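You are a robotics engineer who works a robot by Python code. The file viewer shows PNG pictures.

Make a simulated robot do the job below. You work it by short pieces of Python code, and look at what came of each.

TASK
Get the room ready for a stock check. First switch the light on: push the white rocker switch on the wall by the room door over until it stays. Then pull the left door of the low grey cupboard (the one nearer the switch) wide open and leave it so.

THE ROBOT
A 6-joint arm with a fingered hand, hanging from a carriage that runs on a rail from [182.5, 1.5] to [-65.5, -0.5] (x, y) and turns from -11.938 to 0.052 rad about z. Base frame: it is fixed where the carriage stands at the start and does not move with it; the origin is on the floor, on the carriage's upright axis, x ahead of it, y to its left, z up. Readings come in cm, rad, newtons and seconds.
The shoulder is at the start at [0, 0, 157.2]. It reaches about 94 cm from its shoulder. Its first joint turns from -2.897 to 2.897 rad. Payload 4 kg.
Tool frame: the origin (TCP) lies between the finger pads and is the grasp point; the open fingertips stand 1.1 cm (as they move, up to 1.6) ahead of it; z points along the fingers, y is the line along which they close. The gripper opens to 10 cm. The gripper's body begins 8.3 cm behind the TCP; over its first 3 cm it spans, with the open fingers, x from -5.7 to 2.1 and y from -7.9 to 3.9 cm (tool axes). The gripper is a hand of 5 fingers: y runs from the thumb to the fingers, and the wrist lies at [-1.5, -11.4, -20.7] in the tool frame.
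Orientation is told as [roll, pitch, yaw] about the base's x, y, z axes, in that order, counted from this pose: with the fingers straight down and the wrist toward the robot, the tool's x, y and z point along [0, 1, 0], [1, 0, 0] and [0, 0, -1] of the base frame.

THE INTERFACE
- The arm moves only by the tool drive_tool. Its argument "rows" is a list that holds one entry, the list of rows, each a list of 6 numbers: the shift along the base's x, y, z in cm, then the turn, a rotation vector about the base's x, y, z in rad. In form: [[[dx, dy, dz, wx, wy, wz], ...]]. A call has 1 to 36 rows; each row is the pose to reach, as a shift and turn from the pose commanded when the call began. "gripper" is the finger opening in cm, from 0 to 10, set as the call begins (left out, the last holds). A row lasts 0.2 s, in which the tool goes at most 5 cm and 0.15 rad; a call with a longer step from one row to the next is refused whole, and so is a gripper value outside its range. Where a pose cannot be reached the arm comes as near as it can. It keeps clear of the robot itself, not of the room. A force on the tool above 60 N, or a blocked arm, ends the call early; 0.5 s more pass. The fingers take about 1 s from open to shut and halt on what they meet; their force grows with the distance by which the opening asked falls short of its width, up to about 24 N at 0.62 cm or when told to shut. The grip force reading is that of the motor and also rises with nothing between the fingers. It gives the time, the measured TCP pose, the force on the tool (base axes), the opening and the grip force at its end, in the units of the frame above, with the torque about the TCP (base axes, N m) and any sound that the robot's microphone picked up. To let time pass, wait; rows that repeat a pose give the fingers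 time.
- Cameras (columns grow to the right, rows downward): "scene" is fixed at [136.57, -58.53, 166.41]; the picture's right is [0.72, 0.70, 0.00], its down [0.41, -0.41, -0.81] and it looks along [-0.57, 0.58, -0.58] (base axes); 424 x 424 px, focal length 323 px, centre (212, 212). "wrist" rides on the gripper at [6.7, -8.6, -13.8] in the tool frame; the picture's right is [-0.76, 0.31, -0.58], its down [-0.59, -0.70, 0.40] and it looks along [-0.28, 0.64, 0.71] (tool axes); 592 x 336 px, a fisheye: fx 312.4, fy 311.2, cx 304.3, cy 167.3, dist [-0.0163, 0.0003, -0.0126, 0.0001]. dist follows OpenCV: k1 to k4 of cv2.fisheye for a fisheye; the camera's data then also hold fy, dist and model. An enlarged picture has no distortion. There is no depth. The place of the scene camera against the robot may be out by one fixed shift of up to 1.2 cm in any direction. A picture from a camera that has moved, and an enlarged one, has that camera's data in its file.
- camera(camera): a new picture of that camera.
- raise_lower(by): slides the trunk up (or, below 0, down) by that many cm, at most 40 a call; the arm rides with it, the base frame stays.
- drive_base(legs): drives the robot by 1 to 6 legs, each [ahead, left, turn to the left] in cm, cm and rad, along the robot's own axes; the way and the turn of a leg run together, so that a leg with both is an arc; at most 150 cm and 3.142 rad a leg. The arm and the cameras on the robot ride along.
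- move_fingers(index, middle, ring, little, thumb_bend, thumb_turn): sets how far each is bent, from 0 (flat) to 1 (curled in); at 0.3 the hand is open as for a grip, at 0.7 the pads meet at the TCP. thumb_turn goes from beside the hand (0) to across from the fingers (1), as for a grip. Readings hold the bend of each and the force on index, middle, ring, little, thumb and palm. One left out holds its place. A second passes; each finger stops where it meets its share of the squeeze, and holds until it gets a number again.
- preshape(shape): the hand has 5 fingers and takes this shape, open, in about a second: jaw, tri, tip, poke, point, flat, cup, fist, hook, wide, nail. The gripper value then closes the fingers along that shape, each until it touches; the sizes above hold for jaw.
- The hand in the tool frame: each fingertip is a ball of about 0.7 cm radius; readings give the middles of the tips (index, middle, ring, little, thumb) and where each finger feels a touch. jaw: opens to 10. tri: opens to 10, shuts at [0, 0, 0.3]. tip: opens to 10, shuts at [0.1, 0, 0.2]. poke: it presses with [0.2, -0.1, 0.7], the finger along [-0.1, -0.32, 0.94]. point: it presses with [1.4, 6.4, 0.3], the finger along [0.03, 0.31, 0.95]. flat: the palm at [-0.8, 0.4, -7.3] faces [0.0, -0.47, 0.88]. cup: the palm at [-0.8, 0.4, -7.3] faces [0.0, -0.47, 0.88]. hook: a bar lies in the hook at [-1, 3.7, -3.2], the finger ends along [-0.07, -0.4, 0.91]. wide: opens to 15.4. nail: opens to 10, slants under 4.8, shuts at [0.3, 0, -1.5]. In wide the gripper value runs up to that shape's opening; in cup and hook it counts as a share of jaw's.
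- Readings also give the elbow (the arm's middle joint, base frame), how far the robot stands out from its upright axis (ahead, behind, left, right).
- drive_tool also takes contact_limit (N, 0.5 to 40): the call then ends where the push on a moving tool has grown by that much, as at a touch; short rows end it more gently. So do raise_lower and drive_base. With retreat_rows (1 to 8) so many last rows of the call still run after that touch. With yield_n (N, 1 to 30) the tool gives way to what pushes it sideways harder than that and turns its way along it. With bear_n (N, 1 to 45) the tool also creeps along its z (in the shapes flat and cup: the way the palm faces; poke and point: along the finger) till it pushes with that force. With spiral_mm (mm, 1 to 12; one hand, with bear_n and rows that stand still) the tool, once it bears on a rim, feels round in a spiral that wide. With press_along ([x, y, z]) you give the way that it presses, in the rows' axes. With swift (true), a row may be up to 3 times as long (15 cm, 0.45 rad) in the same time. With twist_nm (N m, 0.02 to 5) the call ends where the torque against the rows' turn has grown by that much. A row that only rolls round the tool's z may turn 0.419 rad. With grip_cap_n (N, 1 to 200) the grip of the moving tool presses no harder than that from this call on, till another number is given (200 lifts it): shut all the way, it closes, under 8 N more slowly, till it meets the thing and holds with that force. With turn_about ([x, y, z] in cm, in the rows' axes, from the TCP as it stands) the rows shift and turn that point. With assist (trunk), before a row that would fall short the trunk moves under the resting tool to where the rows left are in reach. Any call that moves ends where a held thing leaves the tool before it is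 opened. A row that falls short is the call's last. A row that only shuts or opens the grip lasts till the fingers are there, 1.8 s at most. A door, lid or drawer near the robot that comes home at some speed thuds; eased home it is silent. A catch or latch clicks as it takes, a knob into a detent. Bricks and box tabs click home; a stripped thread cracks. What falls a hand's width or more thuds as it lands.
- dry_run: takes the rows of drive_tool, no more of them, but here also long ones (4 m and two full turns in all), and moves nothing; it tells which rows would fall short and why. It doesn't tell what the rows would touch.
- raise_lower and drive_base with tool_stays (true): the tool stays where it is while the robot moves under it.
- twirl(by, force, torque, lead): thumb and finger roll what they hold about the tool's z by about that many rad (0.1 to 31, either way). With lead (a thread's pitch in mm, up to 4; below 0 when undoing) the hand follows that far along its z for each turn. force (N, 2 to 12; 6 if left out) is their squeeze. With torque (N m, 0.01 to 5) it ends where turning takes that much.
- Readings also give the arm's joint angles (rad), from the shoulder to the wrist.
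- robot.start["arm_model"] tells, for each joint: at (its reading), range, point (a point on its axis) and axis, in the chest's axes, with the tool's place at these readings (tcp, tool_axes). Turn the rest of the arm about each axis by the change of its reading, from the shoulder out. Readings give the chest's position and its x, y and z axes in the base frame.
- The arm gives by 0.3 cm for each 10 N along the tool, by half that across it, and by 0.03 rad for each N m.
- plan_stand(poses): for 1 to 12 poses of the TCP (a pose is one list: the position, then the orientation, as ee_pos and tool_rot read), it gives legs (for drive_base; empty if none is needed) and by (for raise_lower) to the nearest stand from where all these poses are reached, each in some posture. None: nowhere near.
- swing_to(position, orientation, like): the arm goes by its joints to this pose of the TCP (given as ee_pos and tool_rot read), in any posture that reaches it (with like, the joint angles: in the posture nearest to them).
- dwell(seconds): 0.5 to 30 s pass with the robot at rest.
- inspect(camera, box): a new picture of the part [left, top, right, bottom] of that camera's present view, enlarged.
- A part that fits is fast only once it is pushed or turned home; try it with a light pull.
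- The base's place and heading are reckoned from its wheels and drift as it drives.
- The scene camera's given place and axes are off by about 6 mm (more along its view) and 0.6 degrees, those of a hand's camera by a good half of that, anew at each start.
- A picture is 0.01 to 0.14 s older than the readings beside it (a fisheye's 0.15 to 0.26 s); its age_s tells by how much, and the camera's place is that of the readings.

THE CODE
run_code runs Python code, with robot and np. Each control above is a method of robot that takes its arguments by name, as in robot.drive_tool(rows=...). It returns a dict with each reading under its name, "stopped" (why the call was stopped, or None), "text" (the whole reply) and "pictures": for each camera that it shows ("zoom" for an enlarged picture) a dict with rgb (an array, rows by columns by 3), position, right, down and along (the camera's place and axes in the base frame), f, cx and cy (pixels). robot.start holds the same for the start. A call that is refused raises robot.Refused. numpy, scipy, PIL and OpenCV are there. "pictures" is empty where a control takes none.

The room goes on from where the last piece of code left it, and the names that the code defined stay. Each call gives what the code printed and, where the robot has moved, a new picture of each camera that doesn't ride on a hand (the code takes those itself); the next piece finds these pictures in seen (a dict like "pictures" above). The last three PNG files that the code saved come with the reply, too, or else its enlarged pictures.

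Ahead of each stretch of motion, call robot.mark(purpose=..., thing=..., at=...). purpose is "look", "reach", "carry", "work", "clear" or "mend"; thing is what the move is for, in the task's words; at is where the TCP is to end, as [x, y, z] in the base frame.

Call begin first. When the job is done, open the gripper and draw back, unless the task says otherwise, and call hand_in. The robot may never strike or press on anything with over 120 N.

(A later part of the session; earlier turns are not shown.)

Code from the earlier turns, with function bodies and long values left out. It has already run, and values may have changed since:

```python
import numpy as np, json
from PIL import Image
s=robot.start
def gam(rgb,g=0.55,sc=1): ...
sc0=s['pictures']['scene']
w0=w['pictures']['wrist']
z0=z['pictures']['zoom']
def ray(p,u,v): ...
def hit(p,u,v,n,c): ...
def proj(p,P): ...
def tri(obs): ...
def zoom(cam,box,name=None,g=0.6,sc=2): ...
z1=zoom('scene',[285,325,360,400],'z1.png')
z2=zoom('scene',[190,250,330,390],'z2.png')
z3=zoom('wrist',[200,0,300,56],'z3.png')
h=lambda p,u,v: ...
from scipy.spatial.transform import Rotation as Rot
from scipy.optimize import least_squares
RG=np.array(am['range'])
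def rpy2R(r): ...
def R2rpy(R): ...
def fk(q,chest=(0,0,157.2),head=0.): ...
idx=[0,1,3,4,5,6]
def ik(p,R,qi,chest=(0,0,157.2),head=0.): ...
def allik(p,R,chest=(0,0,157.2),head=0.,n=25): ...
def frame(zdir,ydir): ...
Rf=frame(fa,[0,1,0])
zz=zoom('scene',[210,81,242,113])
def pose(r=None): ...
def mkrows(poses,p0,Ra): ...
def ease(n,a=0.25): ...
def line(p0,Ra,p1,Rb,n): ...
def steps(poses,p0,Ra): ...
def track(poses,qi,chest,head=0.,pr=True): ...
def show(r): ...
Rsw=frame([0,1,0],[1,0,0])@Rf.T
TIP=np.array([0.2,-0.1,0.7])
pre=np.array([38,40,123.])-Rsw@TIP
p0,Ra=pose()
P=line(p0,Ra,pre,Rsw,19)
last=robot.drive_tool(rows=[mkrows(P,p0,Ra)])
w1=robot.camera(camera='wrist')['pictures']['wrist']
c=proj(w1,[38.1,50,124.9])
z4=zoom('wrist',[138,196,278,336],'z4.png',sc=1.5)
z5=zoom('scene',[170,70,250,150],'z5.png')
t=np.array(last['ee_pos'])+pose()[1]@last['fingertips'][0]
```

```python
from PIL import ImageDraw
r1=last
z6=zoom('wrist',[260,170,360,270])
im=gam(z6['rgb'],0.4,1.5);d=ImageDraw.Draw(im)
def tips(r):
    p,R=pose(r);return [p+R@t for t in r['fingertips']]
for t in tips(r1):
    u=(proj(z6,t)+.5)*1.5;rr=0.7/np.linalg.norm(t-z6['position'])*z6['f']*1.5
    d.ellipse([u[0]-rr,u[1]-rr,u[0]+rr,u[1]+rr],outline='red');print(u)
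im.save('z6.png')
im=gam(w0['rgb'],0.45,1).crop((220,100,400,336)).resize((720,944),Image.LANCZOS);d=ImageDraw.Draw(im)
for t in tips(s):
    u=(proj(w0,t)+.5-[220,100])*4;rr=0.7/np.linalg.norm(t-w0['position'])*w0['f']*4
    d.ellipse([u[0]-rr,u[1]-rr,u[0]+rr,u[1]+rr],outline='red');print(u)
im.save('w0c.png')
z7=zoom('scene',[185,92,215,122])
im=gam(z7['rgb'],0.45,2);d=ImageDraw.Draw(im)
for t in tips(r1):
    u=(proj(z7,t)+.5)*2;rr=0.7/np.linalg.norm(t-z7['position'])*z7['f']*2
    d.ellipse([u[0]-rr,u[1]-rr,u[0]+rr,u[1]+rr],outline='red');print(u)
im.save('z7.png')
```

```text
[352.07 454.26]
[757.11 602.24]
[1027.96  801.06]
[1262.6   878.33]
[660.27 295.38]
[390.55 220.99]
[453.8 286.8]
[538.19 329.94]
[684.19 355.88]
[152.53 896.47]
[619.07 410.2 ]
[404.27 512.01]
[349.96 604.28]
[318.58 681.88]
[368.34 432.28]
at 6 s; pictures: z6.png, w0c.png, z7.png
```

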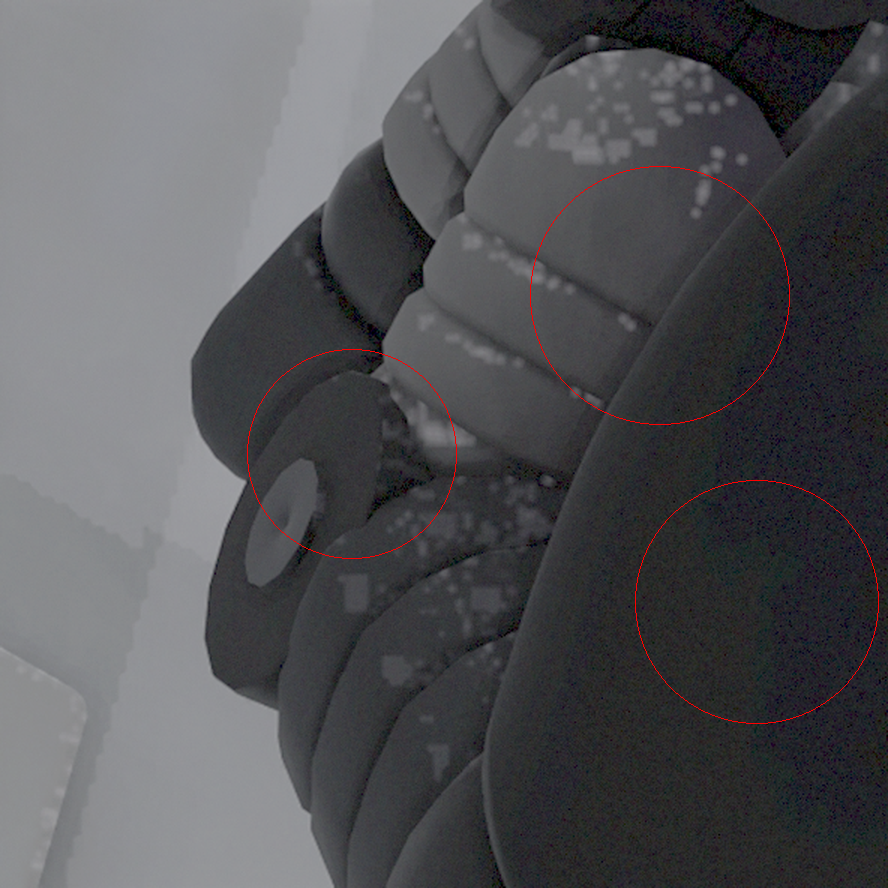

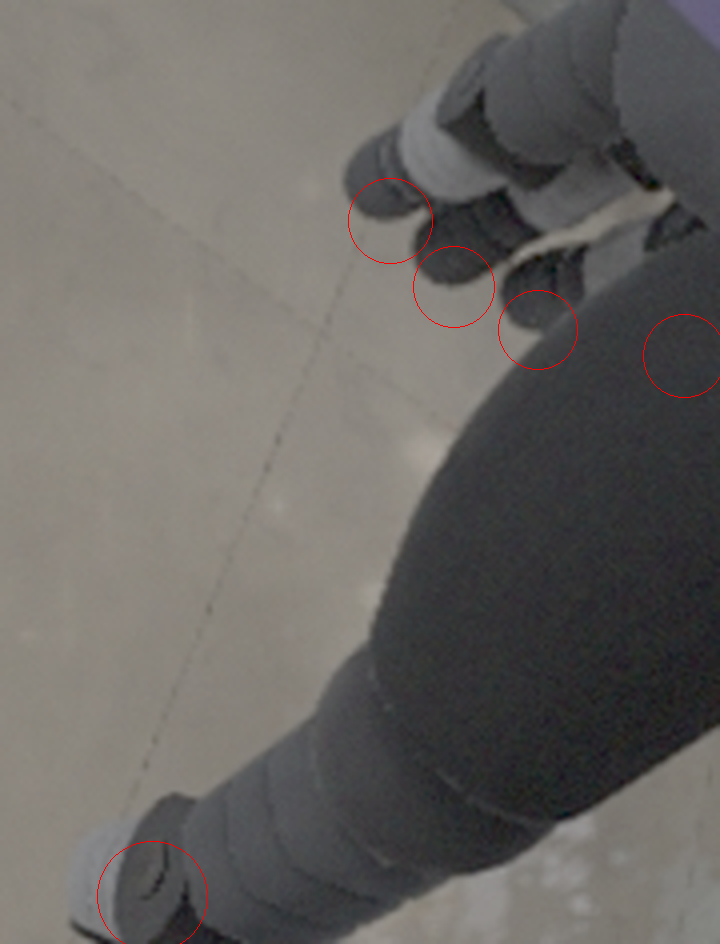

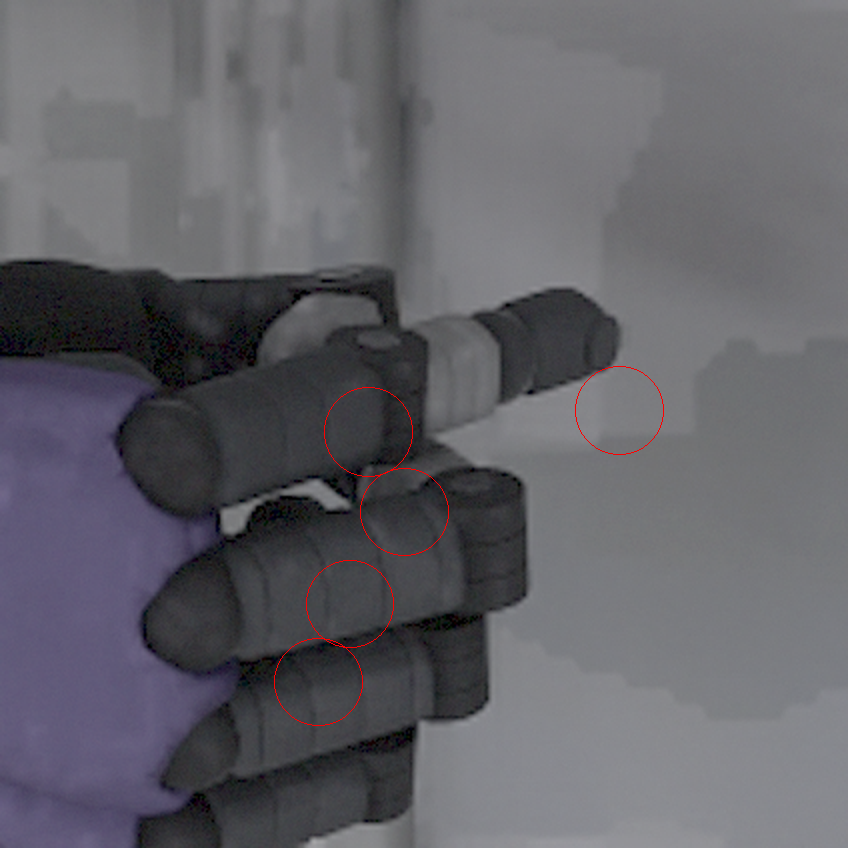

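```python
# obs: (pic, kind, toolR, u, v, sigma_px)
RS=pose(s)[1];RP=pose(r1)[1]
def corr(p,Rt,x):
    q=dict(p)
    if Rt is None: dp=x[0:3];dR=Rot.from_rotvec(x[3:6]).as_matrix()
    else: dp=Rt@x[6:9];dR=Rot.from_rotvec(Rt@x[9:12]).as_matrix()
    q['position']=np.array(p['position'])+dp
    for k in('right','down','along'): q[k]=dR@np.array(p[k])
    return q
def o(p,Rt,u,v,sc,sg=1.): return (p,Rt,(u+.5)/sc-.5,(v+.5)/sc-.5,sg)
known=[(tips(r1)[0],o(z7,None,574,334,2,4)),(tips(r1)[0],o(z6,RP,295,385,1.5,10)),
 (tips(s)[0],o(w0,RS,386+880,177+400,4,1.2)),(tips(s)[1],o(w0,RS,455+880,245+400,4,1.2)),(tips(s)[2],o(w0,RS,541+880,291+400,4,1.2))]
feat={
'screwL':[o(zz,None,246,387,2,2),o(z4,RP,467,521,1.5,2)],
'screwR':[o(zz,None,525,463,2,2),o(z4,RP,622,198,1.5,2)],
'TL':[o(zz,None,276,232,2,3),o(z4,RP,329,358,1.5,3)],
'TR':[o(zz,None,474,278,2,3),o(z4,RP,462,146,1.5,3)],
'BR':[o(zz,None,441,629,2,3),o(z4,RP,770,283,1.5,3)],
'BL':[o(zz,None,245,573,2,3),o(z4,RP,694,513,1.5,3)],
'Lbot':[o(z1,None,194,529,2,2),o(z3,RS,551,385,2,3)],
'Rbot':[o(z1,None,484,751,2,2),o(z3,RS,691,270,2,3)],
'Lpost':[o(z1,None,271,409,2,2),o(z3,RS,467,222,2,3)],
'foot':[o(z2,None,250,781,2,2),o(w0,RS,253,312,2,1.5)],
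'tile':[o(sc0,None,480,800,2.5,1),o(w0,RS,92,447,2,1.5)],
'topcorner':[o(z2,None,259,114,2,2),o(w1,RP,1131,160,2,3)],
}
floor={'foot','tile'}
def bundle():
    names=list(feat)
    X0=[tri([(a[0],a[2],a[3]) for a in feat[n]])[0] for n in names]
    def f(x):
        r=[x[0:3]/0.8,x[3:6]/0.008,x[6:9]/0.35,x[9:12]/0.005]
        for Pk,(p,Rt,u,v,sg) in known: r.append((proj(corr(p,Rt,x),Pk)-[u,v])/sg)
        for i,n in enumerate(names):
            X=x[12+3*i:15+3*i]
            for p,Rt,u,v,sg in feat[n]: r.append((proj(corr(p,Rt,x),X)-[u,v])/sg)
            if n in floor: r.append([X[2]/0.2])
        return np.concatenate(r)
    r=least_squares(f,np.r_[np.zeros(12),np.ravel(X0)],loss='soft_l1')
    print('cost',r.cost,'scene',r.x[:3],r.x[3:6]*57.3,'wrist',r.x[6:9],r.x[9:12]*57.3)
    print(np.round(r.fun,1))
    out={n:r.x[12+3*i:15+3*i] for i,n in enumerate(names)}
    for n in out: print(n,out[n])
    return r.x[:12],out
cx_,F=bundle()
```

```text
cost 8.56416949861653 scene [ 0.28  0.44 -0.31] [-0.06 -0.26 -0.02] wrist [-0.68  0.12  0.81] [-0.04 -0.02  0.15]
[ 0.3  0.5 -0.4 -0.1 -0.6 -0.1 -1.9  0.3  2.3 -0.1 -0.1  0.5 -0.1  2.2
  2.5 -0.8 -0.3 -0.  -0.9  0.4 -0.4  0.3  0.  -0.2  0.1  0.   0.  -0.5
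  0.4  0.1  0.   0.2 -0.1 -0.   0.   0.3 -0.2 -0.1  0.  -0.2  0.2  0.
 -0.   0.  -0.  -0.   0.  -0.   0.   0.1  0.  -0.   0.   0.  -0.   0.
 -0.  -0.  -0.1 -0.2  0.4 -0.3 -0.1 -0.7  0.5 -0.5 -0.5  0.   0.2 -0.1
  0.7 -0.1]
screwL [ 36.83  49.08 124.5 ]
screwR [ 43.    49.18 124.52]
TL [ 37.77  48.75 127.22]
TR [ 42.04  48.87 127.27]
BR [ 42.14  48.21 121.84]
BL [ 37.8   48.08 121.82]
Lbot [118.9    4.19  58.85]
Rbot [128.24   4.31  58.94]
Lpost [118.91   7.91  60.76]
foot [84.96  9.69 -0.02]
tile [44.44 19.1   0.  ]
topcorner [83.97  7.22 80.58]
at 6 s; pictures: none, as the robot has not moved
```

```python
tipc=np.array(last['fingertips'][0])
near=np.array([39.9,46.0,123.0])-Rsw@tipc
end=np.array([39.9,49.2,123.0])-Rsw@tipc
p0,Ra=pose()
robot.mark(purpose='reach',thing='white rocker switch',at=[float(x) for x in near])
last=robot.drive_tool(rows=[mkrows(line(p0,Ra,near,Rsw,5),p0,Ra)])
show(last)
p0,Ra=pose()
robot.mark(purpose='work',thing='white rocker switch',at=[float(x) for x in end-[0,0.9,0]])
Pp=[(near+(end-near)*k/16,Rsw) for k in range(1,17)]
last=robot.drive_tool(rows=[mkrows(Pp,p0,Ra)],contact_limit=7)
print(last['text'])
z8=zoom('scene',[200,75,250,125],'z8.png',g=0.8)
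```

```text
time 7.4
stopped None
ee_pos [39.62, 46.14, 122.65]
tool_rot [1.678, 0.0, -0.325]
contact_force [0.3, -0.5, -0.7]
torque [-0.01, -0.03, -0.01]
width 0.0
grasp_force 0.1
finger forces [0.1, 0.0, 0.1, 0.0, 0.0, 0.0]
joint angles [-1.025, 0.044, 0.0, 1.602, 0.424, 0.016, 1.604]
chest position [-0.03, -0.11, 157.21]
robot x, y, heading [-0.42, 0.29, 0.003]
time: 10.6
ee_pos: [39.81, 48.1, 122.66]
tool_rot: [1.678, -0.001, -0.331]
contact_force: [-0.2, -2.4, 0.2]
torque: [0.03, -0.04, -0.03]
width: 0.0
grasp_force: 0.1
shape: poke
bend: [0.72, 0.91, 0.94, 0.95, 1.0, 1.0]
finger forces: [2.3, 0.0, 0.1, 0.1, 0.1, 0.0]
fingertips: [[0.23, 0.25, -0.03], [-0.91, -1.04, -3.19], [-2.32, -1.64, -4.02], [-3.37, -1.64, -4.7], [0.72, -0.31, -3.92]]
touch: [[0.48, 0.39, 0.84], -, -, -, -]
joint angles: [-1.058, 0.096, 0.0, 1.541, 0.464, 0.026, 1.606]
elbow: [3.47, 6.09, 120.5]
joints allow a turn about the tool's z of: [1.222, -1.222]
trunk travel left (down, up): [-52.5, 7.5]
robot x, y, heading: [-0.42, 0.29, 0.003]
stands out: [43.1, 9.7, 48.8, 9.7]
chest position: [-0.03, -0.13, 157.2]
chest axes: [[1.0, 0.0001, 0.0], [-0.0001, 1.0, -0.0003], [0.0, 0.0003, 1.0]]
heard: click
stopped in row 14: the force on the tool changed by as much as was asked; the commanded pose now lies on the row's line, as far along as the tool got
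at 11 s; pictures: scene, z8.png
```

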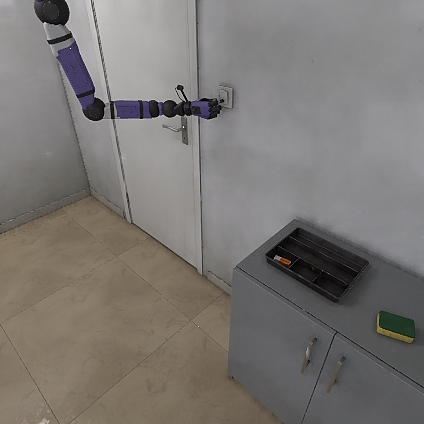

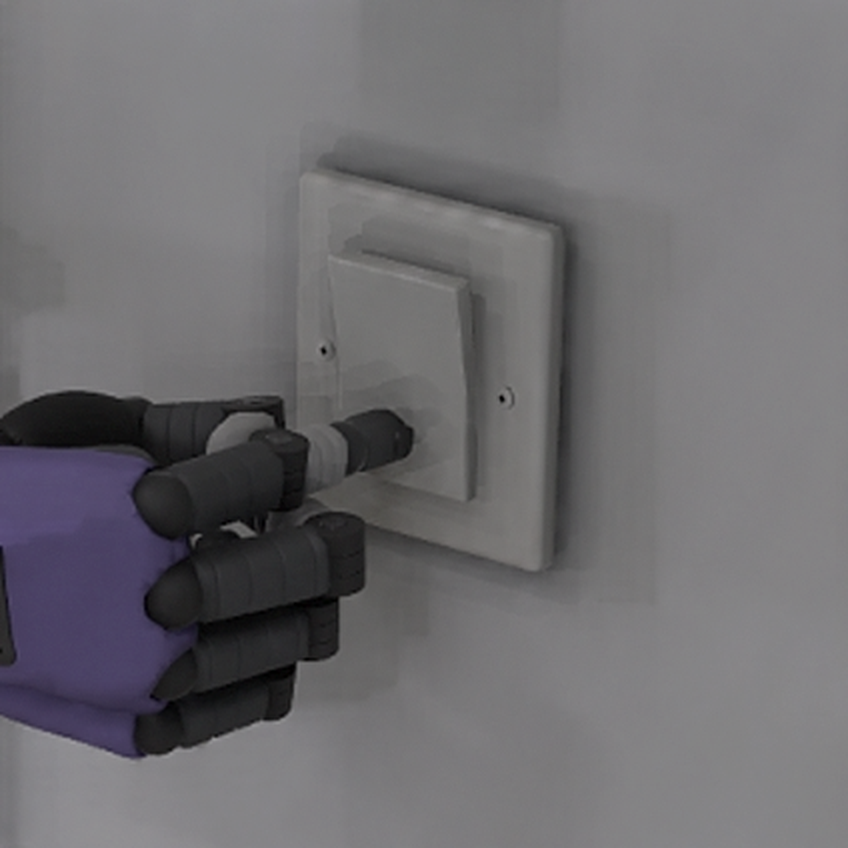

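```python
za=zoom('scene',[215,245,275,305],'za.png',g=0.8)
zb=zoom('scene',[290,320,355,385],'zb.png',g=0.8)
zc=zoom('scene',[210,345,270,405],'zc.png',g=0.8)
```

```text
at 11 s; pictures: za.png, zb.png, zc.png
```

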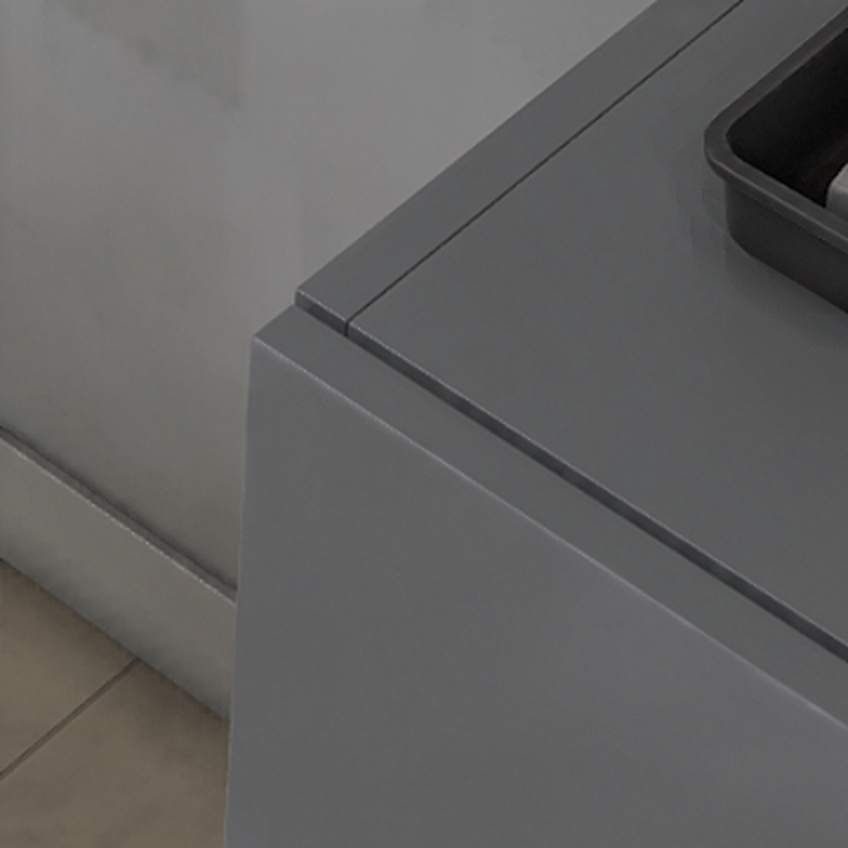

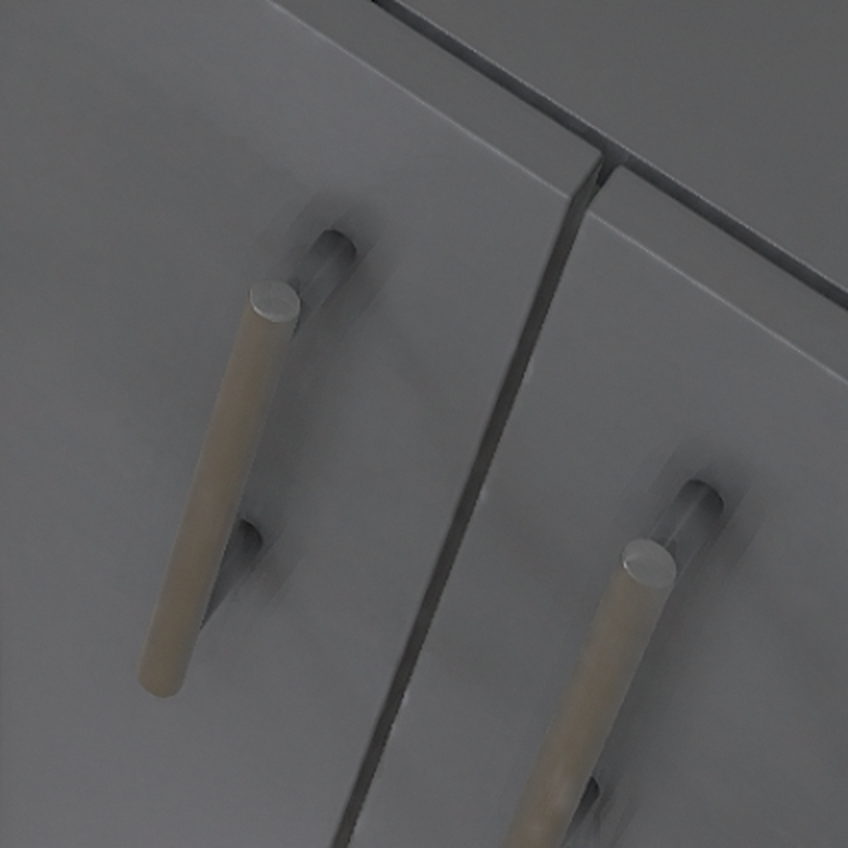

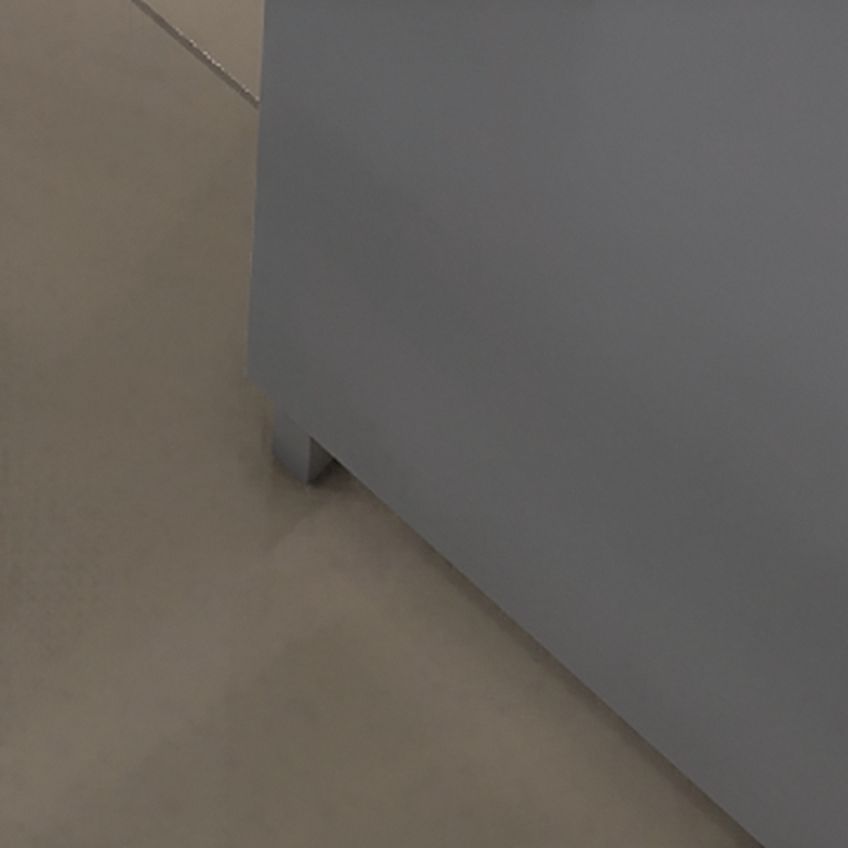

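```python
C=lambda p,Rt=None:corr(p,Rt,cx_)
for y in (7.5,7.9):
    print(y,'door TL',hit(*h(C(za),254,336),[0,1,0],y),'BL',hit(*h(C(zc),246,377),[0,1,0],y),'TR',hit(*h(C(zb),571,196),[0,1,0],y),'post',hit(*h(C(zb),335,248),[0,1,0],y))
print('bar top',hit(*h(C(zb),274,301),[0,1,0],4.2),hit(*h(C(zb),649,564),[0,1,0],4.3))
print('bar dia',np.linalg.norm(hit(*h(C(zb),249,301),[0,0,1],75)-hit(*h(C(zb),299,301),[0,0,1],75)))
H=np.array([83.2,8.0,0]);B=np.array([118.9,4.2,68.5])
def Rz(a): return Rot.from_rotvec([0,0,a]).as_matrix()
Rg=frame([0,1,0],[1,0,0])
def arcpose(th,psi=0,depth=0.8,H=H,B=B):
    R=Rz(-th+psi)@Rg
    return H+Rz(-th)@(B-H)+R[:,2]*depth,R
def boxd(P,lo,hi): return np.linalg.norm(np.maximum(0,np.maximum(np.array(lo)-P,P-np.array(hi))),axis=-1)
def clear(q,chest,th):
    _,_,pts=fk(q,chest)
    S=np.vstack([np.linspace(pts[a],pts[b],8) for a,b in ((1,3),(3,4),(4,5),(5,6))])
    d1=boxd(S,[83,9.5,0],[164,51,87]).min()
    L=(Rz(th)@(S-H).T).T
    d2=boxd(L,[0,-0.4,6],[40.3,1.6,80]).min()
    return min(d1,d2)
ths=np.radians(np.arange(0,111,10))
res=[]
for xs in (55,60,65,70,75,80,85):
  for zs in (105,111,117.3,123):
    chest=(xs,0.5,zs)
    sols=allik(*arcpose(0),chest,n=5)
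    for q in sols:
        Q=[];ok=True;cl=99
        for th in ths:
            q,e=ik(*arcpose(th),q,chest)
            if e>0.1: ok=False;break
            Q.append(q);cl=min(cl,clear(q,chest,th))
        Q=np.array(Q)
        mg=np.minimum(Q-RG[:,0],RG[:,1]-Q)[:,idx].min(0)
        print(xs,zs,ok,len(Q),'margins',mg,'maxstep',np.abs(np.diff(Q,axis=0)).max().round(2) if len(Q)>1 else None,'cl',round(cl,1),'J6max',np.abs(Q[:,5]).max().round(2))
```

```text
7.5 door TL [83.82  7.5  80.26] BL [84.    7.5   8.61] TR [123.37   7.5   81.02] post [118.87   7.5   74.12]
7.9 door TL [83.49  7.9  79.74] BL [83.68  7.9   7.65] TR [123.29   7.9   80.5 ] post [118.76   7.9   73.56]
bar top [118.84   4.2   75.6 ] [128.17   4.3   75.66]
bar dia 1.186258104597298
60 105 False 10 margins [0.78 0.74 0.54 0.03 1.96 1.33] maxstep 0.34 cl 17.5 J6max 0.04
65 105 False 8 margins [1.14 0.95 0.68 0.   1.98 1.32] maxstep 0.24 cl 15.7 J6max 0.03
at 11 s; pictures: none, as the robot has not moved
```

```python
import time
def arcpose(th,psi=0,pit=0,depth=0.8,H=H,B=B):
    R=Rz(-th+psi)@Rot.from_rotvec([-pit,0,0]).as_matrix()@Rg
    return H+Rz(-th)@(B-H)+R[:,2]*depth,R
t0=time.time()
ths=np.radians(np.arange(0,106,15))
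for pit in (0,12):
 for psi0,psi1 in ((0,0),(-15,15)):
  for xs in (60,66,72,78):
   for zs in (105,111,117.3):
    chest=(xs,0.5,zs);q=np.array([0.3,0.5,0,1.0,-1.1,0,1.5])
    Q=[];E=[];cl=99
    for th in ths:
        psi=np.radians(psi0+(psi1-psi0)*th/ths[-1])
        q,e=ik(*arcpose(th,psi,np.radians(pit)),q,chest)
        Q.append(q);E.append(e);cl=min(cl,clear(q,chest,th))
    Q=np.array(Q)
    mg=np.minimum(Q-RG[:,0],RG[:,1]-Q)[:,idx].min(0)
    print(pit,psi0,xs,zs,'err',np.round(E,1),'mg',mg[1:4],'cl',round(cl,1),'J6',np.abs(Q[:,5]).max().round(2))
print(time.time()-t0)
```

```text
0 0 60 105 err [0.  0.  0.  0.  0.  0.  0.  4.6] mg [0.61 0.48 0.  ] cl 11.2 J6 0.04
0 0 60 111 err [ 1.8  0.3  3.   5.6  8.5 11.7  0.   4.6] mg [0.66 0.   0.  ] cl 12.1 J6 0.45
0 0 60 117.3 err [4.9 2.5 0.  0.  0.  0.  0.  4.7] mg [0.73 0.23 0.  ] cl 13.7 J6 0.21
0 0 66 105 err [0.2 0.  0.  0.  0.  0.9 4.1 8.2] mg [0.7  0.53 0.  ] cl 6.6 J6 0.02
0 0 66 111 err [0.4 0.  0.  0.  0.  0.9 4.2 8.3] mg [0.73 0.65 0.  ] cl 7.3 J6 0.04
0 0 66 117.3 err [2.5 0.6 1.1 3.6 6.3 1.  4.2 8.3] mg [0.8 0.  0. ] cl 8.7 J6 0.24
0 0 72 105 err [ 2.1  1.5  1.5  2.2  3.5  5.7  8.4 11.4] mg [0.79 0.59 0.  ] cl 2.2 J6 0.02
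0 0 72 111 err [ 2.2  1.6  1.5  2.2  3.6  5.7  8.4 11.5] mg [0.82 0.8  0.  ] cl 2.8 J6 0.01
0 0 72 117.3 err [ 2.3  1.7  1.6  2.3  3.6  5.7  8.4 11.4] mg [0.87 0.66 0.  ] cl 4.1 J6 0.03
0 0 78 105 err [ 4.5  4.8  5.5  6.7  8.3 10.2 12.2 14.1] mg [0.89 0.66 0.  ] cl 0.0 J6 0.04
0 0 78 111 err [ 4.5  4.8  5.5  6.8  8.4 10.3 12.3 14.2] mg [0.91 0.87 0.  ] cl 0.0 J6 0.0
0 0 78 117.3 err [ 4.5  4.8  5.5  6.7  8.4 10.2 12.2 14.1] mg [0.96 1.04 0.  ] cl 0.3 J6 0.05
0 -15 60 105 err [0.  0.  0.  0.  0.  0.  2.3 7.6] mg [0.75 0.56 0.  ] cl 12.3 J6 0.04
0 -15 60 111 err [0.  0.  0.  0.  0.  0.  2.3 7.6] mg [0.78 0.78 0.  ] cl 12.3 J6 0.12
0 -15 60 117.3 err [1.  0.  0.  0.  0.  0.  2.4 7.6] mg [0.84 0.27 0.  ] cl 12.4 J6 0.28
0 -15 66 105 err [ 0.   0.   0.   0.   0.   2.9  6.9 11.7] mg [0.81 0.6  0.  ] cl 9.0 J6 0.03
0 -15 66 111 err [ 0.   0.   0.   0.   0.   2.9  7.  11.7] mg [0.83 0.81 0.  ] cl 9.0 J6 0.06
0 -15 66 117.3 err [ 0.   0.   0.   0.   0.   3.   7.  11.7] mg [0.89 0.71 0.  ] cl 9.3 J6 0.18
0 -15 72 105 err [ 0.   0.   0.   1.4  4.2  7.6 11.3 15.4] mg [0.88 0.65 0.  ] cl 5.1 J6 0.04
0 -15 72 111 err [ 0.   0.   0.   1.4  4.3  7.6 11.4 15.5] mg [0.9  0.86 0.  ] cl 5.5 J6 0.04
0 -15 72 117.3 err [ 0.   0.   0.   1.5  4.3  7.6 11.3 15.3] mg [0.95 0.99 0.  ] cl 6.5 J6 0.11
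0 -15 78 105 err [ 0.   1.   3.4  6.   9.  12.2 15.4 18.6] mg [0.94 0.7  0.  ] cl 0.6 J6 0.06
0 -15 78 111 err [ 0.   1.   3.4  6.1  9.  12.2 15.5 18.7] mg [0.96 0.91 0.  ] cl 1.0 J6 0.02
0 -15 78 117.3 err [ 0.   1.1  3.4  6.1  9.  12.1 15.3 18.5] mg [1.02 1.15 0.  ] cl 2.3 J6 0.09
12 0 60 105 err [0.  0.  0.  0.  0.  0.  0.  4.6] mg [0.59 0.32 0.  ] cl 10.7 J6 0.27
12 0 60 111 err [0.  0.  0.  0.  0.  0.  0.  4.3] mg [0.62 0.51 0.  ] cl 11.0 J6 0.18
12 0 60 117.3 err [ 2.3  0.   2.6  5.2  7.5  9.5 11.8 14.6] mg [1.39 0.   0.  ] cl 14.7 J6 0.25
12 0 66 105 err [0.3 0.  0.  0.  0.  1.4 4.4 8.4] mg [0.68 0.37 0.  ] cl 6.2 J6 0.22
12 0 66 111 err [0.  0.  0.  0.  0.  0.7 3.9 7.9] mg [0.7  0.59 0.  ] cl 6.4 J6 0.18
12 0 66 117.3 err [0.  0.  0.  0.  0.  0.1 3.3 7.4] mg [0.75 0.42 0.  ] cl 7.5 J6 0.19
12 0 72 105 err [ 2.6  2.1  2.2  2.8  4.1  6.1  8.7 11.7] mg [0.77 0.45 0.  ] cl 1.7 J6 0.18
12 0 72 111 err [ 1.7  1.2  1.3  2.   3.4  5.4  8.1 11.1] mg [0.79 0.66 0.  ] cl 2.0 J6 0.18
12 0 72 117.3 err [ 0.6  0.2  0.4  1.2  2.6  4.7  7.4 10.5] mg [0.84 0.9  0.  ] cl 3.2 J6 0.2
12 0 78 105 err [ 5.   5.3  6.   7.2  8.8 10.6 12.6 14.5] mg [0.87 0.54 0.  ] cl 0.0 J6 0.16
12 0 78 111 err [ 4.2  4.5  5.3  6.5  8.1 10.  12.  13.9] mg [0.89 0.74 0.  ] cl 0.0 J6 0.18
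12 0 78 117.3 err [ 3.3  3.7  4.5  5.7  7.4  9.2 11.2 13.1] mg [0.94 1.   0.  ] cl 0.2 J6 0.22
12 -15 60 105 err [0.  0.  0.  0.  0.  0.  2.7 7.8] mg [0.73 0.41 0.  ] cl 12.2 J6 0.27
12 -15 60 111 err [0.  0.  0.  0.  0.  0.  2.1 7.2] mg [0.75 0.62 0.  ] cl 12.6 J6 0.18
12 -15 60 117.3 err [0.  0.  0.  0.  0.  0.  1.5 6.7] mg [0.8  0.76 0.  ] cl 13.2 J6 0.18
12 -15 66 105 err [ 0.   0.   0.   0.   0.3  3.4  7.3 11.9] mg [0.79 0.47 0.  ] cl 8.8 J6 0.25
12 -15 66 111 err [ 0.   0.   0.   0.   0.   2.7  6.7 11.4] mg [0.81 0.67 0.  ] cl 9.3 J6 0.18
12 -15 66 117.3 err [ 0.   0.   0.   0.   0.   2.   6.  10.7] mg [0.86 0.93 0.  ] cl 10.0 J6 0.2
12 -15 72 105 err [ 0.   0.   0.   2.1  4.8  8.  11.7 15.7] mg [0.86 0.54 0.  ] cl 4.7 J6 0.24
12 -15 72 111 err [ 0.   0.   0.   1.3  4.1  7.4 11.1 15.1] mg [0.87 0.74 0.  ] cl 5.0 J6 0.18
12 -15 72 117.3 err [ 0.   0.   0.   0.4  3.3  6.6 10.3 14.3] mg [0.93 1.   0.  ] cl 6.0 J6 0.23
12 -15 78 105 err [ 0.   1.7  3.9  6.5  9.4 12.5 15.8 19. ] mg [0.93 0.59 0.  ] cl 0.2 J6 0.21
12 -15 78 111 err [ 0.   0.9  3.2  5.8  8.8 11.9 15.1 18.4] mg [0.94 0.79 0.  ] cl 0.6 J6 0.18
12 -15 78 117.3 err [ 0.   0.1  2.4  5.1  8.  11.1 14.2 17.4] mg [1.   1.06 0.  ] cl 2.1 J6 0.25
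21.250690698623657
at 11 s; pictures: none, as the robot has not moved
```

```python
ths=np.radians(np.arange(0,101,12.5))
for pit in (0,8):
 for psi0,psi1 in ((-8,-8),(-15,-15)):
  for xs in (52,55,58,61):
   for zs in (107,112,117.3):
    chest=(xs,0.5,zs);q=np.array([0.3,0.5,0,1.0,-1.1,0,1.5])
    Q=[];E=[];cl=99
    for th in ths:
        psi=np.radians(psi0+(psi1-psi0)*th/ths[-1])
        q[3]=max(q[3],0.8)
        q,e=ik(*arcpose(th,psi,np.radians(pit)),q,chest)
        Q.append(q.copy());E.append(e);cl=min(cl,clear(q,chest,th))
    Q=np.array(Q)
    if max(E)>1: continue
    print(pit,psi0,xs,zs,'err',round(max(E),1),'J1',Q[[0,-1],0],'J2',Q[[0,-1],1],'J4',Q[[0,-1],3],'J5',Q[[0,4,-2,-1],4],'cl',round(cl,1),'J6',np.abs(Q[:,5]).max().round(2))
```

```text
0 -8 55 107 err 0.1 J1 [0.42 2.  ] J2 [ 0.79 -0.67] J4 [0.28 2.07] J5 [-1.25 -0.82 -0.68 -1.04] cl 16.5 J6 0.17
0 -8 58 107 err 0.3 J1 [0.45 2.43] J2 [ 0.55 -0.62] J4 [0.77 2.04] J5 [-1.25 -0.91 -0.98 -1.47] cl 11.1 J6 0.08
0 -8 58 112 err 1.0 J1 [0.45 2.42] J2 [ 0.7  -0.56] J4 [0.28 1.82] J5 [-1.26 -0.91 -1.   -1.47] cl 12.4 J6 0.18
0 -15 52 107 err 0.0 J1 [0.37 0.29] J2 [ 0.67 -0.65] J4 [0.56 2.07] J5 [-1.06 -0.52  0.08  0.8 ] cl 15.3 J6 0.17
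0 -15 55 107 err 0.0 J1 [0.4  0.74] J2 [ 0.51 -0.72] J4 [0.85 2.11] J5 [-1.07 -0.6  -0.19  0.35] cl 15.3 J6 0.18
0 -15 55 112 err 0.4 J1 [0.4  0.69] J2 [ 0.7  -0.67] J4 [0.29 1.92] J5 [-1.12 -0.61 -0.2   0.41] cl 15.2 J6 0.29
0 -15 58 107 err 0.0 J1 [0.42 2.45] J2 [ 0.4  -0.71] J4 [1.04 2.06] J5 [-1.09 -0.69 -0.58 -1.37] cl 8.5 J6 0.09
0 -15 58 112 err 0.0 J1 [0.43 2.46] J2 [ 0.5  -0.65] J4 [0.68 1.84] J5 [-1.12 -0.7  -0.6  -1.39] cl 9.9 J6 0.21
8 -8 52 107 err 0.2 J1 [0.4  1.19] J2 [ 0.86 -0.69] J4 [0.25 2.19] J5 [-1.17 -0.75 -0.39 -0.22] cl 16.6 J6 0.21
8 -8 55 107 err 0.0 J1 [0.42 1.98] J2 [ 0.63 -0.69] J4 [0.74 2.18] J5 [-1.19 -0.83 -0.67 -1.01] cl 16.6 J6 0.2
8 -8 55 112 err 0.8 J1 [0.42 1.98] J2 [ 0.77 -0.65] J4 [0.25 1.99] J5 [-1.18 -0.81 -0.66 -1.01] cl 16.3 J6 0.09
8 -8 58 107 err 0.3 J1 [0.45 2.44] J2 [ 0.51 -0.64] J4 [0.96 2.15] J5 [-1.22 -0.92 -0.98 -1.47] cl 10.5 J6 0.19
8 -8 58 112 err 0.2 J1 [0.45 2.45] J2 [ 0.6 -0.6] J4 [0.59 1.94] J5 [-1.21 -0.9  -0.96 -1.47] cl 11.2 J6 0.09
8 -15 52 107 err 0.0 J1 [0.37 0.29] J2 [ 0.59 -0.67] J4 [0.82 2.17] J5 [-1.02 -0.53  0.09  0.79] cl 15.4 J6 0.22
8 -15 52 112 err 0.3 J1 [0.37 0.29] J2 [ 0.77 -0.63] J4 [0.26 1.99] J5 [-1.04 -0.52  0.09  0.79] cl 15.3 J6 0.17
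8 -15 55 107 err 0.0 J1 [0.4  0.75] J2 [ 0.48 -0.74] J4 [1.02 2.2 ] J5 [-1.05 -0.61 -0.18  0.33] cl 15.4 J6 0.21
8 -15 55 112 err 0.0 J1 [0.39 0.74] J2 [ 0.55 -0.7 ] J4 [0.71 2.03] J5 [-1.04 -0.59 -0.18  0.34] cl 15.4 J6 0.12
8 -15 58 107 err 0.0 J1 [0.42 2.44] J2 [ 0.38 -0.74] J4 [1.17 2.18] J5 [-1.08 -0.7  -0.56 -1.34] cl 8.0 J6 0.21
8 -15 58 112 err 0.0 J1 [0.42 2.43] J2 [ 0.42 -0.69] J4 [0.93 1.97] J5 [-1.07 -0.69 -0.56 -1.32] cl 9.2 J6 0.08
8 -15 58 117.3 err 0.1 J1 [0.42 2.43] J2 [ 0.65 -0.63] J4 [0.27 1.74] J5 [-1.11 -0.68 -0.57 -1.32] cl 10.9 J6 0.19
at 11 s; pictures: none, as the robot has not moved
```

```python
B=np.array([118.9,4.2,69.3]);H=np.array([83.5,8.0,0])
PSI=np.radians(-12);PIT=np.radians(3)
stand=np.array([53.5,0.4,105.7])
pg,Rg1=arcpose(0,PSI,PIT,H=H,B=B)
ppre=pg-9*Rg1[:,2]
print('pre');q=track([(ppre,Rg1),(pg,Rg1)],[0.4,0.5,0,1.0,-1.1,0,1.5],stand)[-1]
print('arc');Q=track([arcpose(np.radians(t),PSI,PIT,H=H,B=B) for t in range(0,106,7)],q,stand)
ch=np.array(last['chest position'])
p1=ppre-stand+ch
p0,Ra=pose()
def bez(cp,u):
    cp=[np.array(c,float) for c in cp]
    while len(cp)>1: cp=[a+(b-a)*u for a,b in zip(cp,cp[1:])]
    return cp[0]
def curve(cp,Ra,Rb,n,r0=0.0,r1=1.0):
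    U=np.linspace(0,1,400);X=np.array([bez(cp,u) for u in U]);S=np.r_[0,np.cumsum(np.linalg.norm(np.diff(X,axis=0),axis=1))];S/=S[-1]
    w=Rot.from_matrix(Rb@Ra.T).as_rotvec();out=[]
    for e in ease(n):
        k=np.clip((e-r0)/(r1-r0),0,1);k=k*k*(3-2*k)
        out.append((bez(cp,np.interp(e,S,U)),Rot.from_rotvec(w*k).as_matrix()@Ra))
    return out
P2=curve([p0,p0+[0,-16,0],p1+[-8,14,0],p1],Ra,Rg1,17,0.08,1)
print(steps(P2,p0,Ra));track(P2,last['joint angles'],ch)
print(robot.dry_run(rows=[mkrows(P2,p0,Ra)])['text'])
```

```text
pre
[117.2   -3.81  69.73] [ 0.57  0.73  0.    0.57 -1.29  0.04  1.27] 0.0 [ 77. -14.  80.  96. -27.  70. 102. -22.  69.]
[119.07   4.98  69.26] [ 0.4   0.59  0.    0.82 -1.11  0.03  1.4 ] 0.0 [ 75.  -9.  77.  98. -18.  69. 104. -13.  69.]
arc
[119.07   4.98  69.26] [ 0.4   0.59  0.    0.82 -1.11  0.03  1.4 ] 0.0 [ 75.  -9.  77.  98. -18.  69. 104. -13.  69.]
[118.43   0.67  69.26] [ 0.45  0.49  0.    1.   -1.05 -0.    1.47] 0.0 [ 72.  -9.  75.  94. -20.  69. 101. -15.  69.]
[117.28  -3.53  69.26] [ 0.51  0.41  0.    1.15 -0.98 -0.03  1.53] 0.0 [ 69.  -8.  73.  91. -21.  69.  98. -17.  69.]
[115.62  -7.56  69.26] [ 0.57  0.32  0.    1.28 -0.92 -0.06  1.56] 0.0 [ 66.  -8.  72.  87. -21.  69.  95. -19.  69.]
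[113.49 -11.36  69.26] [ 0.63  0.24  0.    1.4  -0.86 -0.09  1.59] 0.0 [ 63.  -7.  70.  84. -22.  68.  91. -20.  69.]
[110.9  -14.87  69.26] [ 0.69  0.15  0.    1.52 -0.8  -0.11  1.61] 0.0 [ 61.  -6.  70.  80. -22.  68.  88. -21.  69.]
[107.91 -18.04  69.26] [ 0.74  0.07  0.    1.62 -0.73 -0.13  1.62] 0.0 [ 58.  -4.  69.  77. -21.  68.  84. -21.  69.]
[104.56 -20.82  69.26] [ 0.8  -0.02  0.    1.72 -0.67 -0.14  1.62] 0.0 [ 56.  -2.  69.  73. -20.  68.  81. -21.  69.]
[100.89 -23.17  69.26] [ 0.86 -0.11  0.    1.81 -0.6  -0.15  1.61] 0.0 [ 53.   1.  68.  70. -18.  68.  77. -20.  69.]
[ 96.96 -25.06  69.26] [ 0.91 -0.2   0.    1.9  -0.53 -0.15  1.6 ] 0.0 [ 51.   3.  69.  67. -17.  68.  74. -19.  69.]
[ 92.83 -26.45  69.26] [ 0.96 -0.3   0.    1.98 -0.45 -0.14  1.59] 0.0 [ 49.   6.  69.  64. -14.  68.  71. -18.  69.]
[ 88.56 -27.33  69.26] [ 1.   -0.39  0.    2.05 -0.37 -0.12  1.57] 0.0 [ 48.   9.  70.  61. -12.  68.  68. -16.  69.]
[ 84.22 -27.69  69.26] [ 1.03 -0.49  0.    2.11 -0.28 -0.08  1.55] 0.0 [ 46.  13.  71.  59.  -9.  69.  65. -14.  69.]
[ 79.86 -27.51  69.26] [ 1.03 -0.6   0.    2.16 -0.15 -0.03  1.54] 0.0 [ 44.  16.  73.  57.  -6.  69.  62. -12.  69.]
[ 75.56 -26.8   69.26] [ 0.9  -0.7   0.    2.2   0.1   0.03  1.55] 0.0 [40. 17. 75. 56. -2. 69. 60. -9. 69.]
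[ 71.38 -25.57  69.26] [-0.36 -0.76  0.    2.19  1.47 -0.03  1.68] 0.2 [32. -8. 76. 55.  1. 69. 58. -6. 69.]
(np.float64(4.184655470718005), np.float64(0.02333256552540363))
[ 39.82  47.33 122.66] [-1.05  0.08  0.    1.56  0.45  0.02  1.6 ] 0.0 [  3.   6. 120.  16.  27. 118.  22.  32. 119.]
[ 39.98  45.14 122.65] [-1.    0.03  0.    1.62  0.41  0.02  1.6 ] 0.0 [  3.   4. 120.  16.  25. 118.  23.  30. 119.]
[ 40.5   41.86 122.6 ] [-0.92 -0.04  0.    1.69  0.33  0.01  1.61] 0.0 [  1.   2. 120.  17.  22. 118.  23.  26. 119.]
[ 41.48  37.98 122.51] [-0.8  -0.1   0.    1.75  0.2  -0.    1.61] 0.0 [  0.  -0. 120.  18.  18. 118.  24.  22. 119.]
[ 42.81  34.02 122.4 ] [-0.63 -0.14  0.    1.8   0.03 -0.01  1.62] 0.0 [ -1.  -1. 120.  19.  14. 118.  26.  18. 119.]
[ 44.38  30.14 122.28] [-0.44 -0.16  0.    1.82 -0.18 -0.02  1.63] 0.0 [ -2.  -1. 120.  21.  10. 118.  27.  14. 119.]
[ 46.11  26.33 122.14] [-0.24 -0.15  0.    1.81 -0.38 -0.04  1.64] 0.0 [ -2.  -1. 120.  23.   5. 119.  29.  10. 119.]
[ 47.98  22.59 122.  ] [-0.06 -0.1   0.    1.78 -0.58 -0.05  1.65] 0.0 [ -0.  -0. 120.  25.   1. 119.  31.   6. 120.]
[ 49.94  18.9  121.86] [ 0.09 -0.04  0.    1.73 -0.75 -0.06  1.66] 0.0 [  2.  -0. 120.  27.  -3. 119.  33.   2. 120.]
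[ 51.99  15.25 121.72] [ 0.22  0.04  0.    1.65 -0.89 -0.06  1.66] 0.0 [  5.  -1. 120.  30.  -7. 119.  36.  -2. 120.]
[ 54.1   11.64 121.59] [ 0.32  0.13  0.    1.55 -1.   -0.06  1.65] 0.0 [  8.  -3. 121.  32. -11. 120.  38.  -6. 120.]
[ 56.24   8.04 121.47] [ 0.4   0.23  0.    1.42 -1.09 -0.05  1.63] 0.0 [ 11.  -5. 122.  34. -15. 120.  40. -10. 120.]
[ 58.41   4.47 121.36] [ 0.46  0.34  0.    1.26 -1.16 -0.04  1.58] 0.0 [ 14.  -7. 123.  37. -18. 121.  43. -13. 121.]
[ 60.48   1.05 121.29] [ 0.51  0.46  0.    1.07 -1.22 -0.02  1.5 ] 0.0 [ 17. -10. 126.  39. -22. 121.  45. -17. 121.]
[ 62.19  -1.8  121.24] [ 0.54  0.58  0.    0.86 -1.26  0.    1.41] 0.0 [ 20. -12. 128.  41. -25. 121.  47. -20. 121.]
[ 63.29  -3.68 121.23] [ 0.56  0.68  0.    0.66 -1.28  0.02  1.32] 0.0 [ 22. -14. 131.  42. -27. 121.  48. -22. 121.]
[ 63.67  -4.34 121.23] [ 0.57  0.73  0.    0.57 -1.29  0.04  1.27] 0.0 [ 23. -15. 132.  42. -27. 121.  48. -22. 121.]
every row is in reach
fingertips at the last pose, as now bent (base frame): [[63.9, -4.2, 121.7], [62.0, -7.1, 120.6], [61.2, -8.0, 119.2], [61.1, -8.7, 118.2], [62.6, -7.9, 122.3]]
at 11 s; pictures: scene
```

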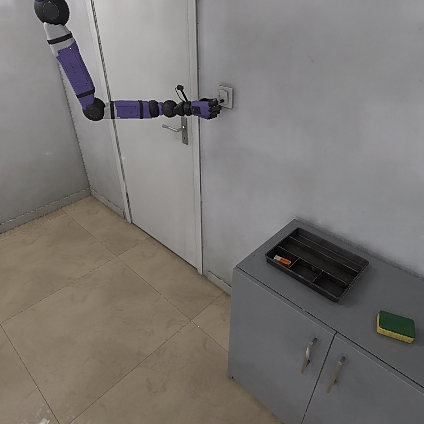

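```python
robot.mark(purpose='clear',thing='white rocker switch',at=[float(x) for x in p1])
last=robot.drive_tool(rows=[mkrows(P2,p0,Ra)])
show(last)
zd=zoom('scene',[200,75,250,125],'zd.png',g=0.8)
```

```text
time 14.5
stopped None
ee_pos [63.65, -4.18, 121.24]
tool_rot [1.514, -0.002, -0.212]
contact_force [-0.1, 0.1, -0.8]
torque [0.01, 0.0, 0.01]
width 0.0
grasp_force 0.0
finger forces [0.0, 0.0, 0.0, 0.0, 0.0, 0.0]
joint angles [0.571, 0.714, 0.0, 0.593, -1.281, 0.031, 1.281]
chest position [-0.04, -0.11, 157.21]
robot x, y, heading [-0.42, 0.29, 0.003]
at 14 s; pictures: scene, zd.png
```

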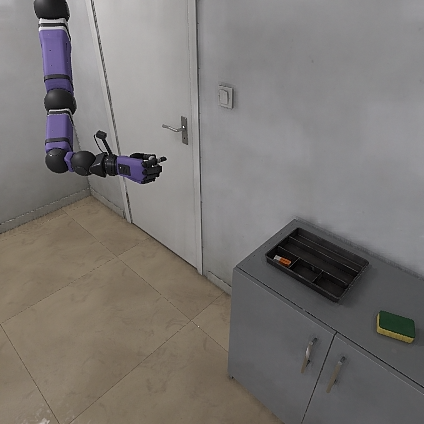

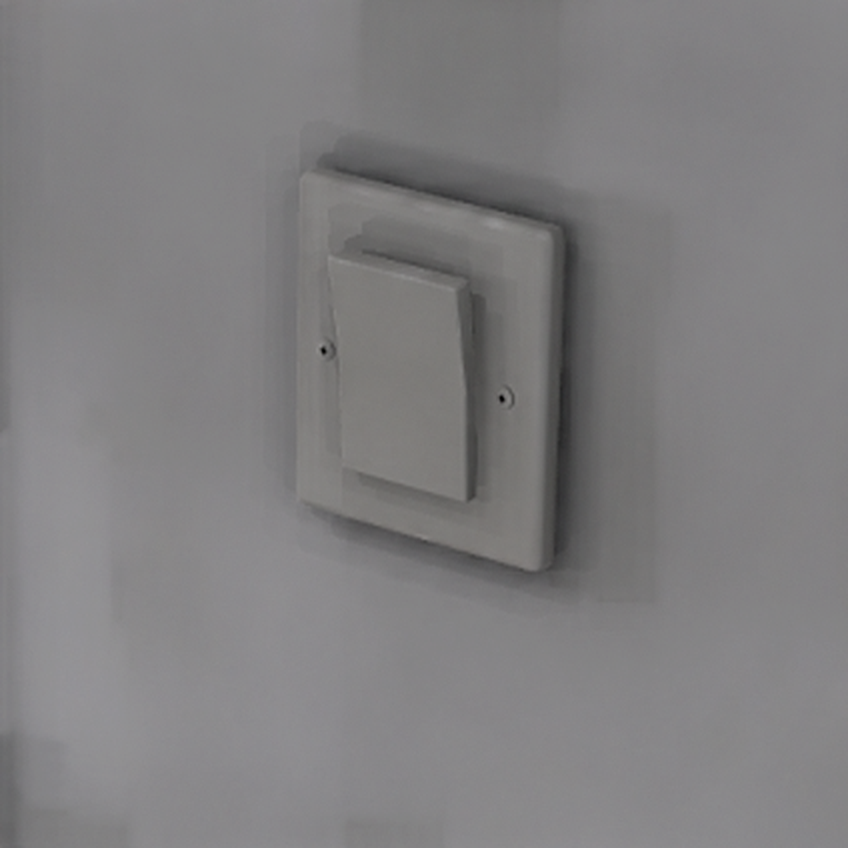

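```python
robot.mark(purpose='reach',thing='handle of the left cupboard door',at=[float(x) for x in ppre])
last=robot.preshape(shape='jaw')
last=robot.drive_base(legs=[[53.3,0,0]])
show(last);print(last['fingertips'])
r2=last
w2=robot.camera(camera='wrist')['pictures']['wrist']
gam(w2['rgb'],0.8,2).save('w2.png')
```

```text
time 18.3
stopped None
ee_pos [116.6, -3.2, 121.22]
tool_rot [1.513, -0.001, -0.201]
contact_force [-0.9, -0.1, 0.3]
torque [0.0, 0.0, 0.04]
width 10.02
grasp_force 0.0
finger forces [0.0, 0.1, 0.0, 0.0, 0.0, 0.0]
joint angles [0.571, 0.714, 0.0, 0.593, -1.281, 0.03, 1.283]
chest position [52.93, 0.32, 157.34]
robot x, y, heading [52.59, 0.15, 0.012]
[[0.62, 5.52, 0.0], [-1.18, 5.63, 0.4], [-2.84, 5.65, 0.07], [-4.27, 5.48, -2.14], [0.02, -5.77, 0.3]]
at 18 s; pictures: scene, w2.png
```

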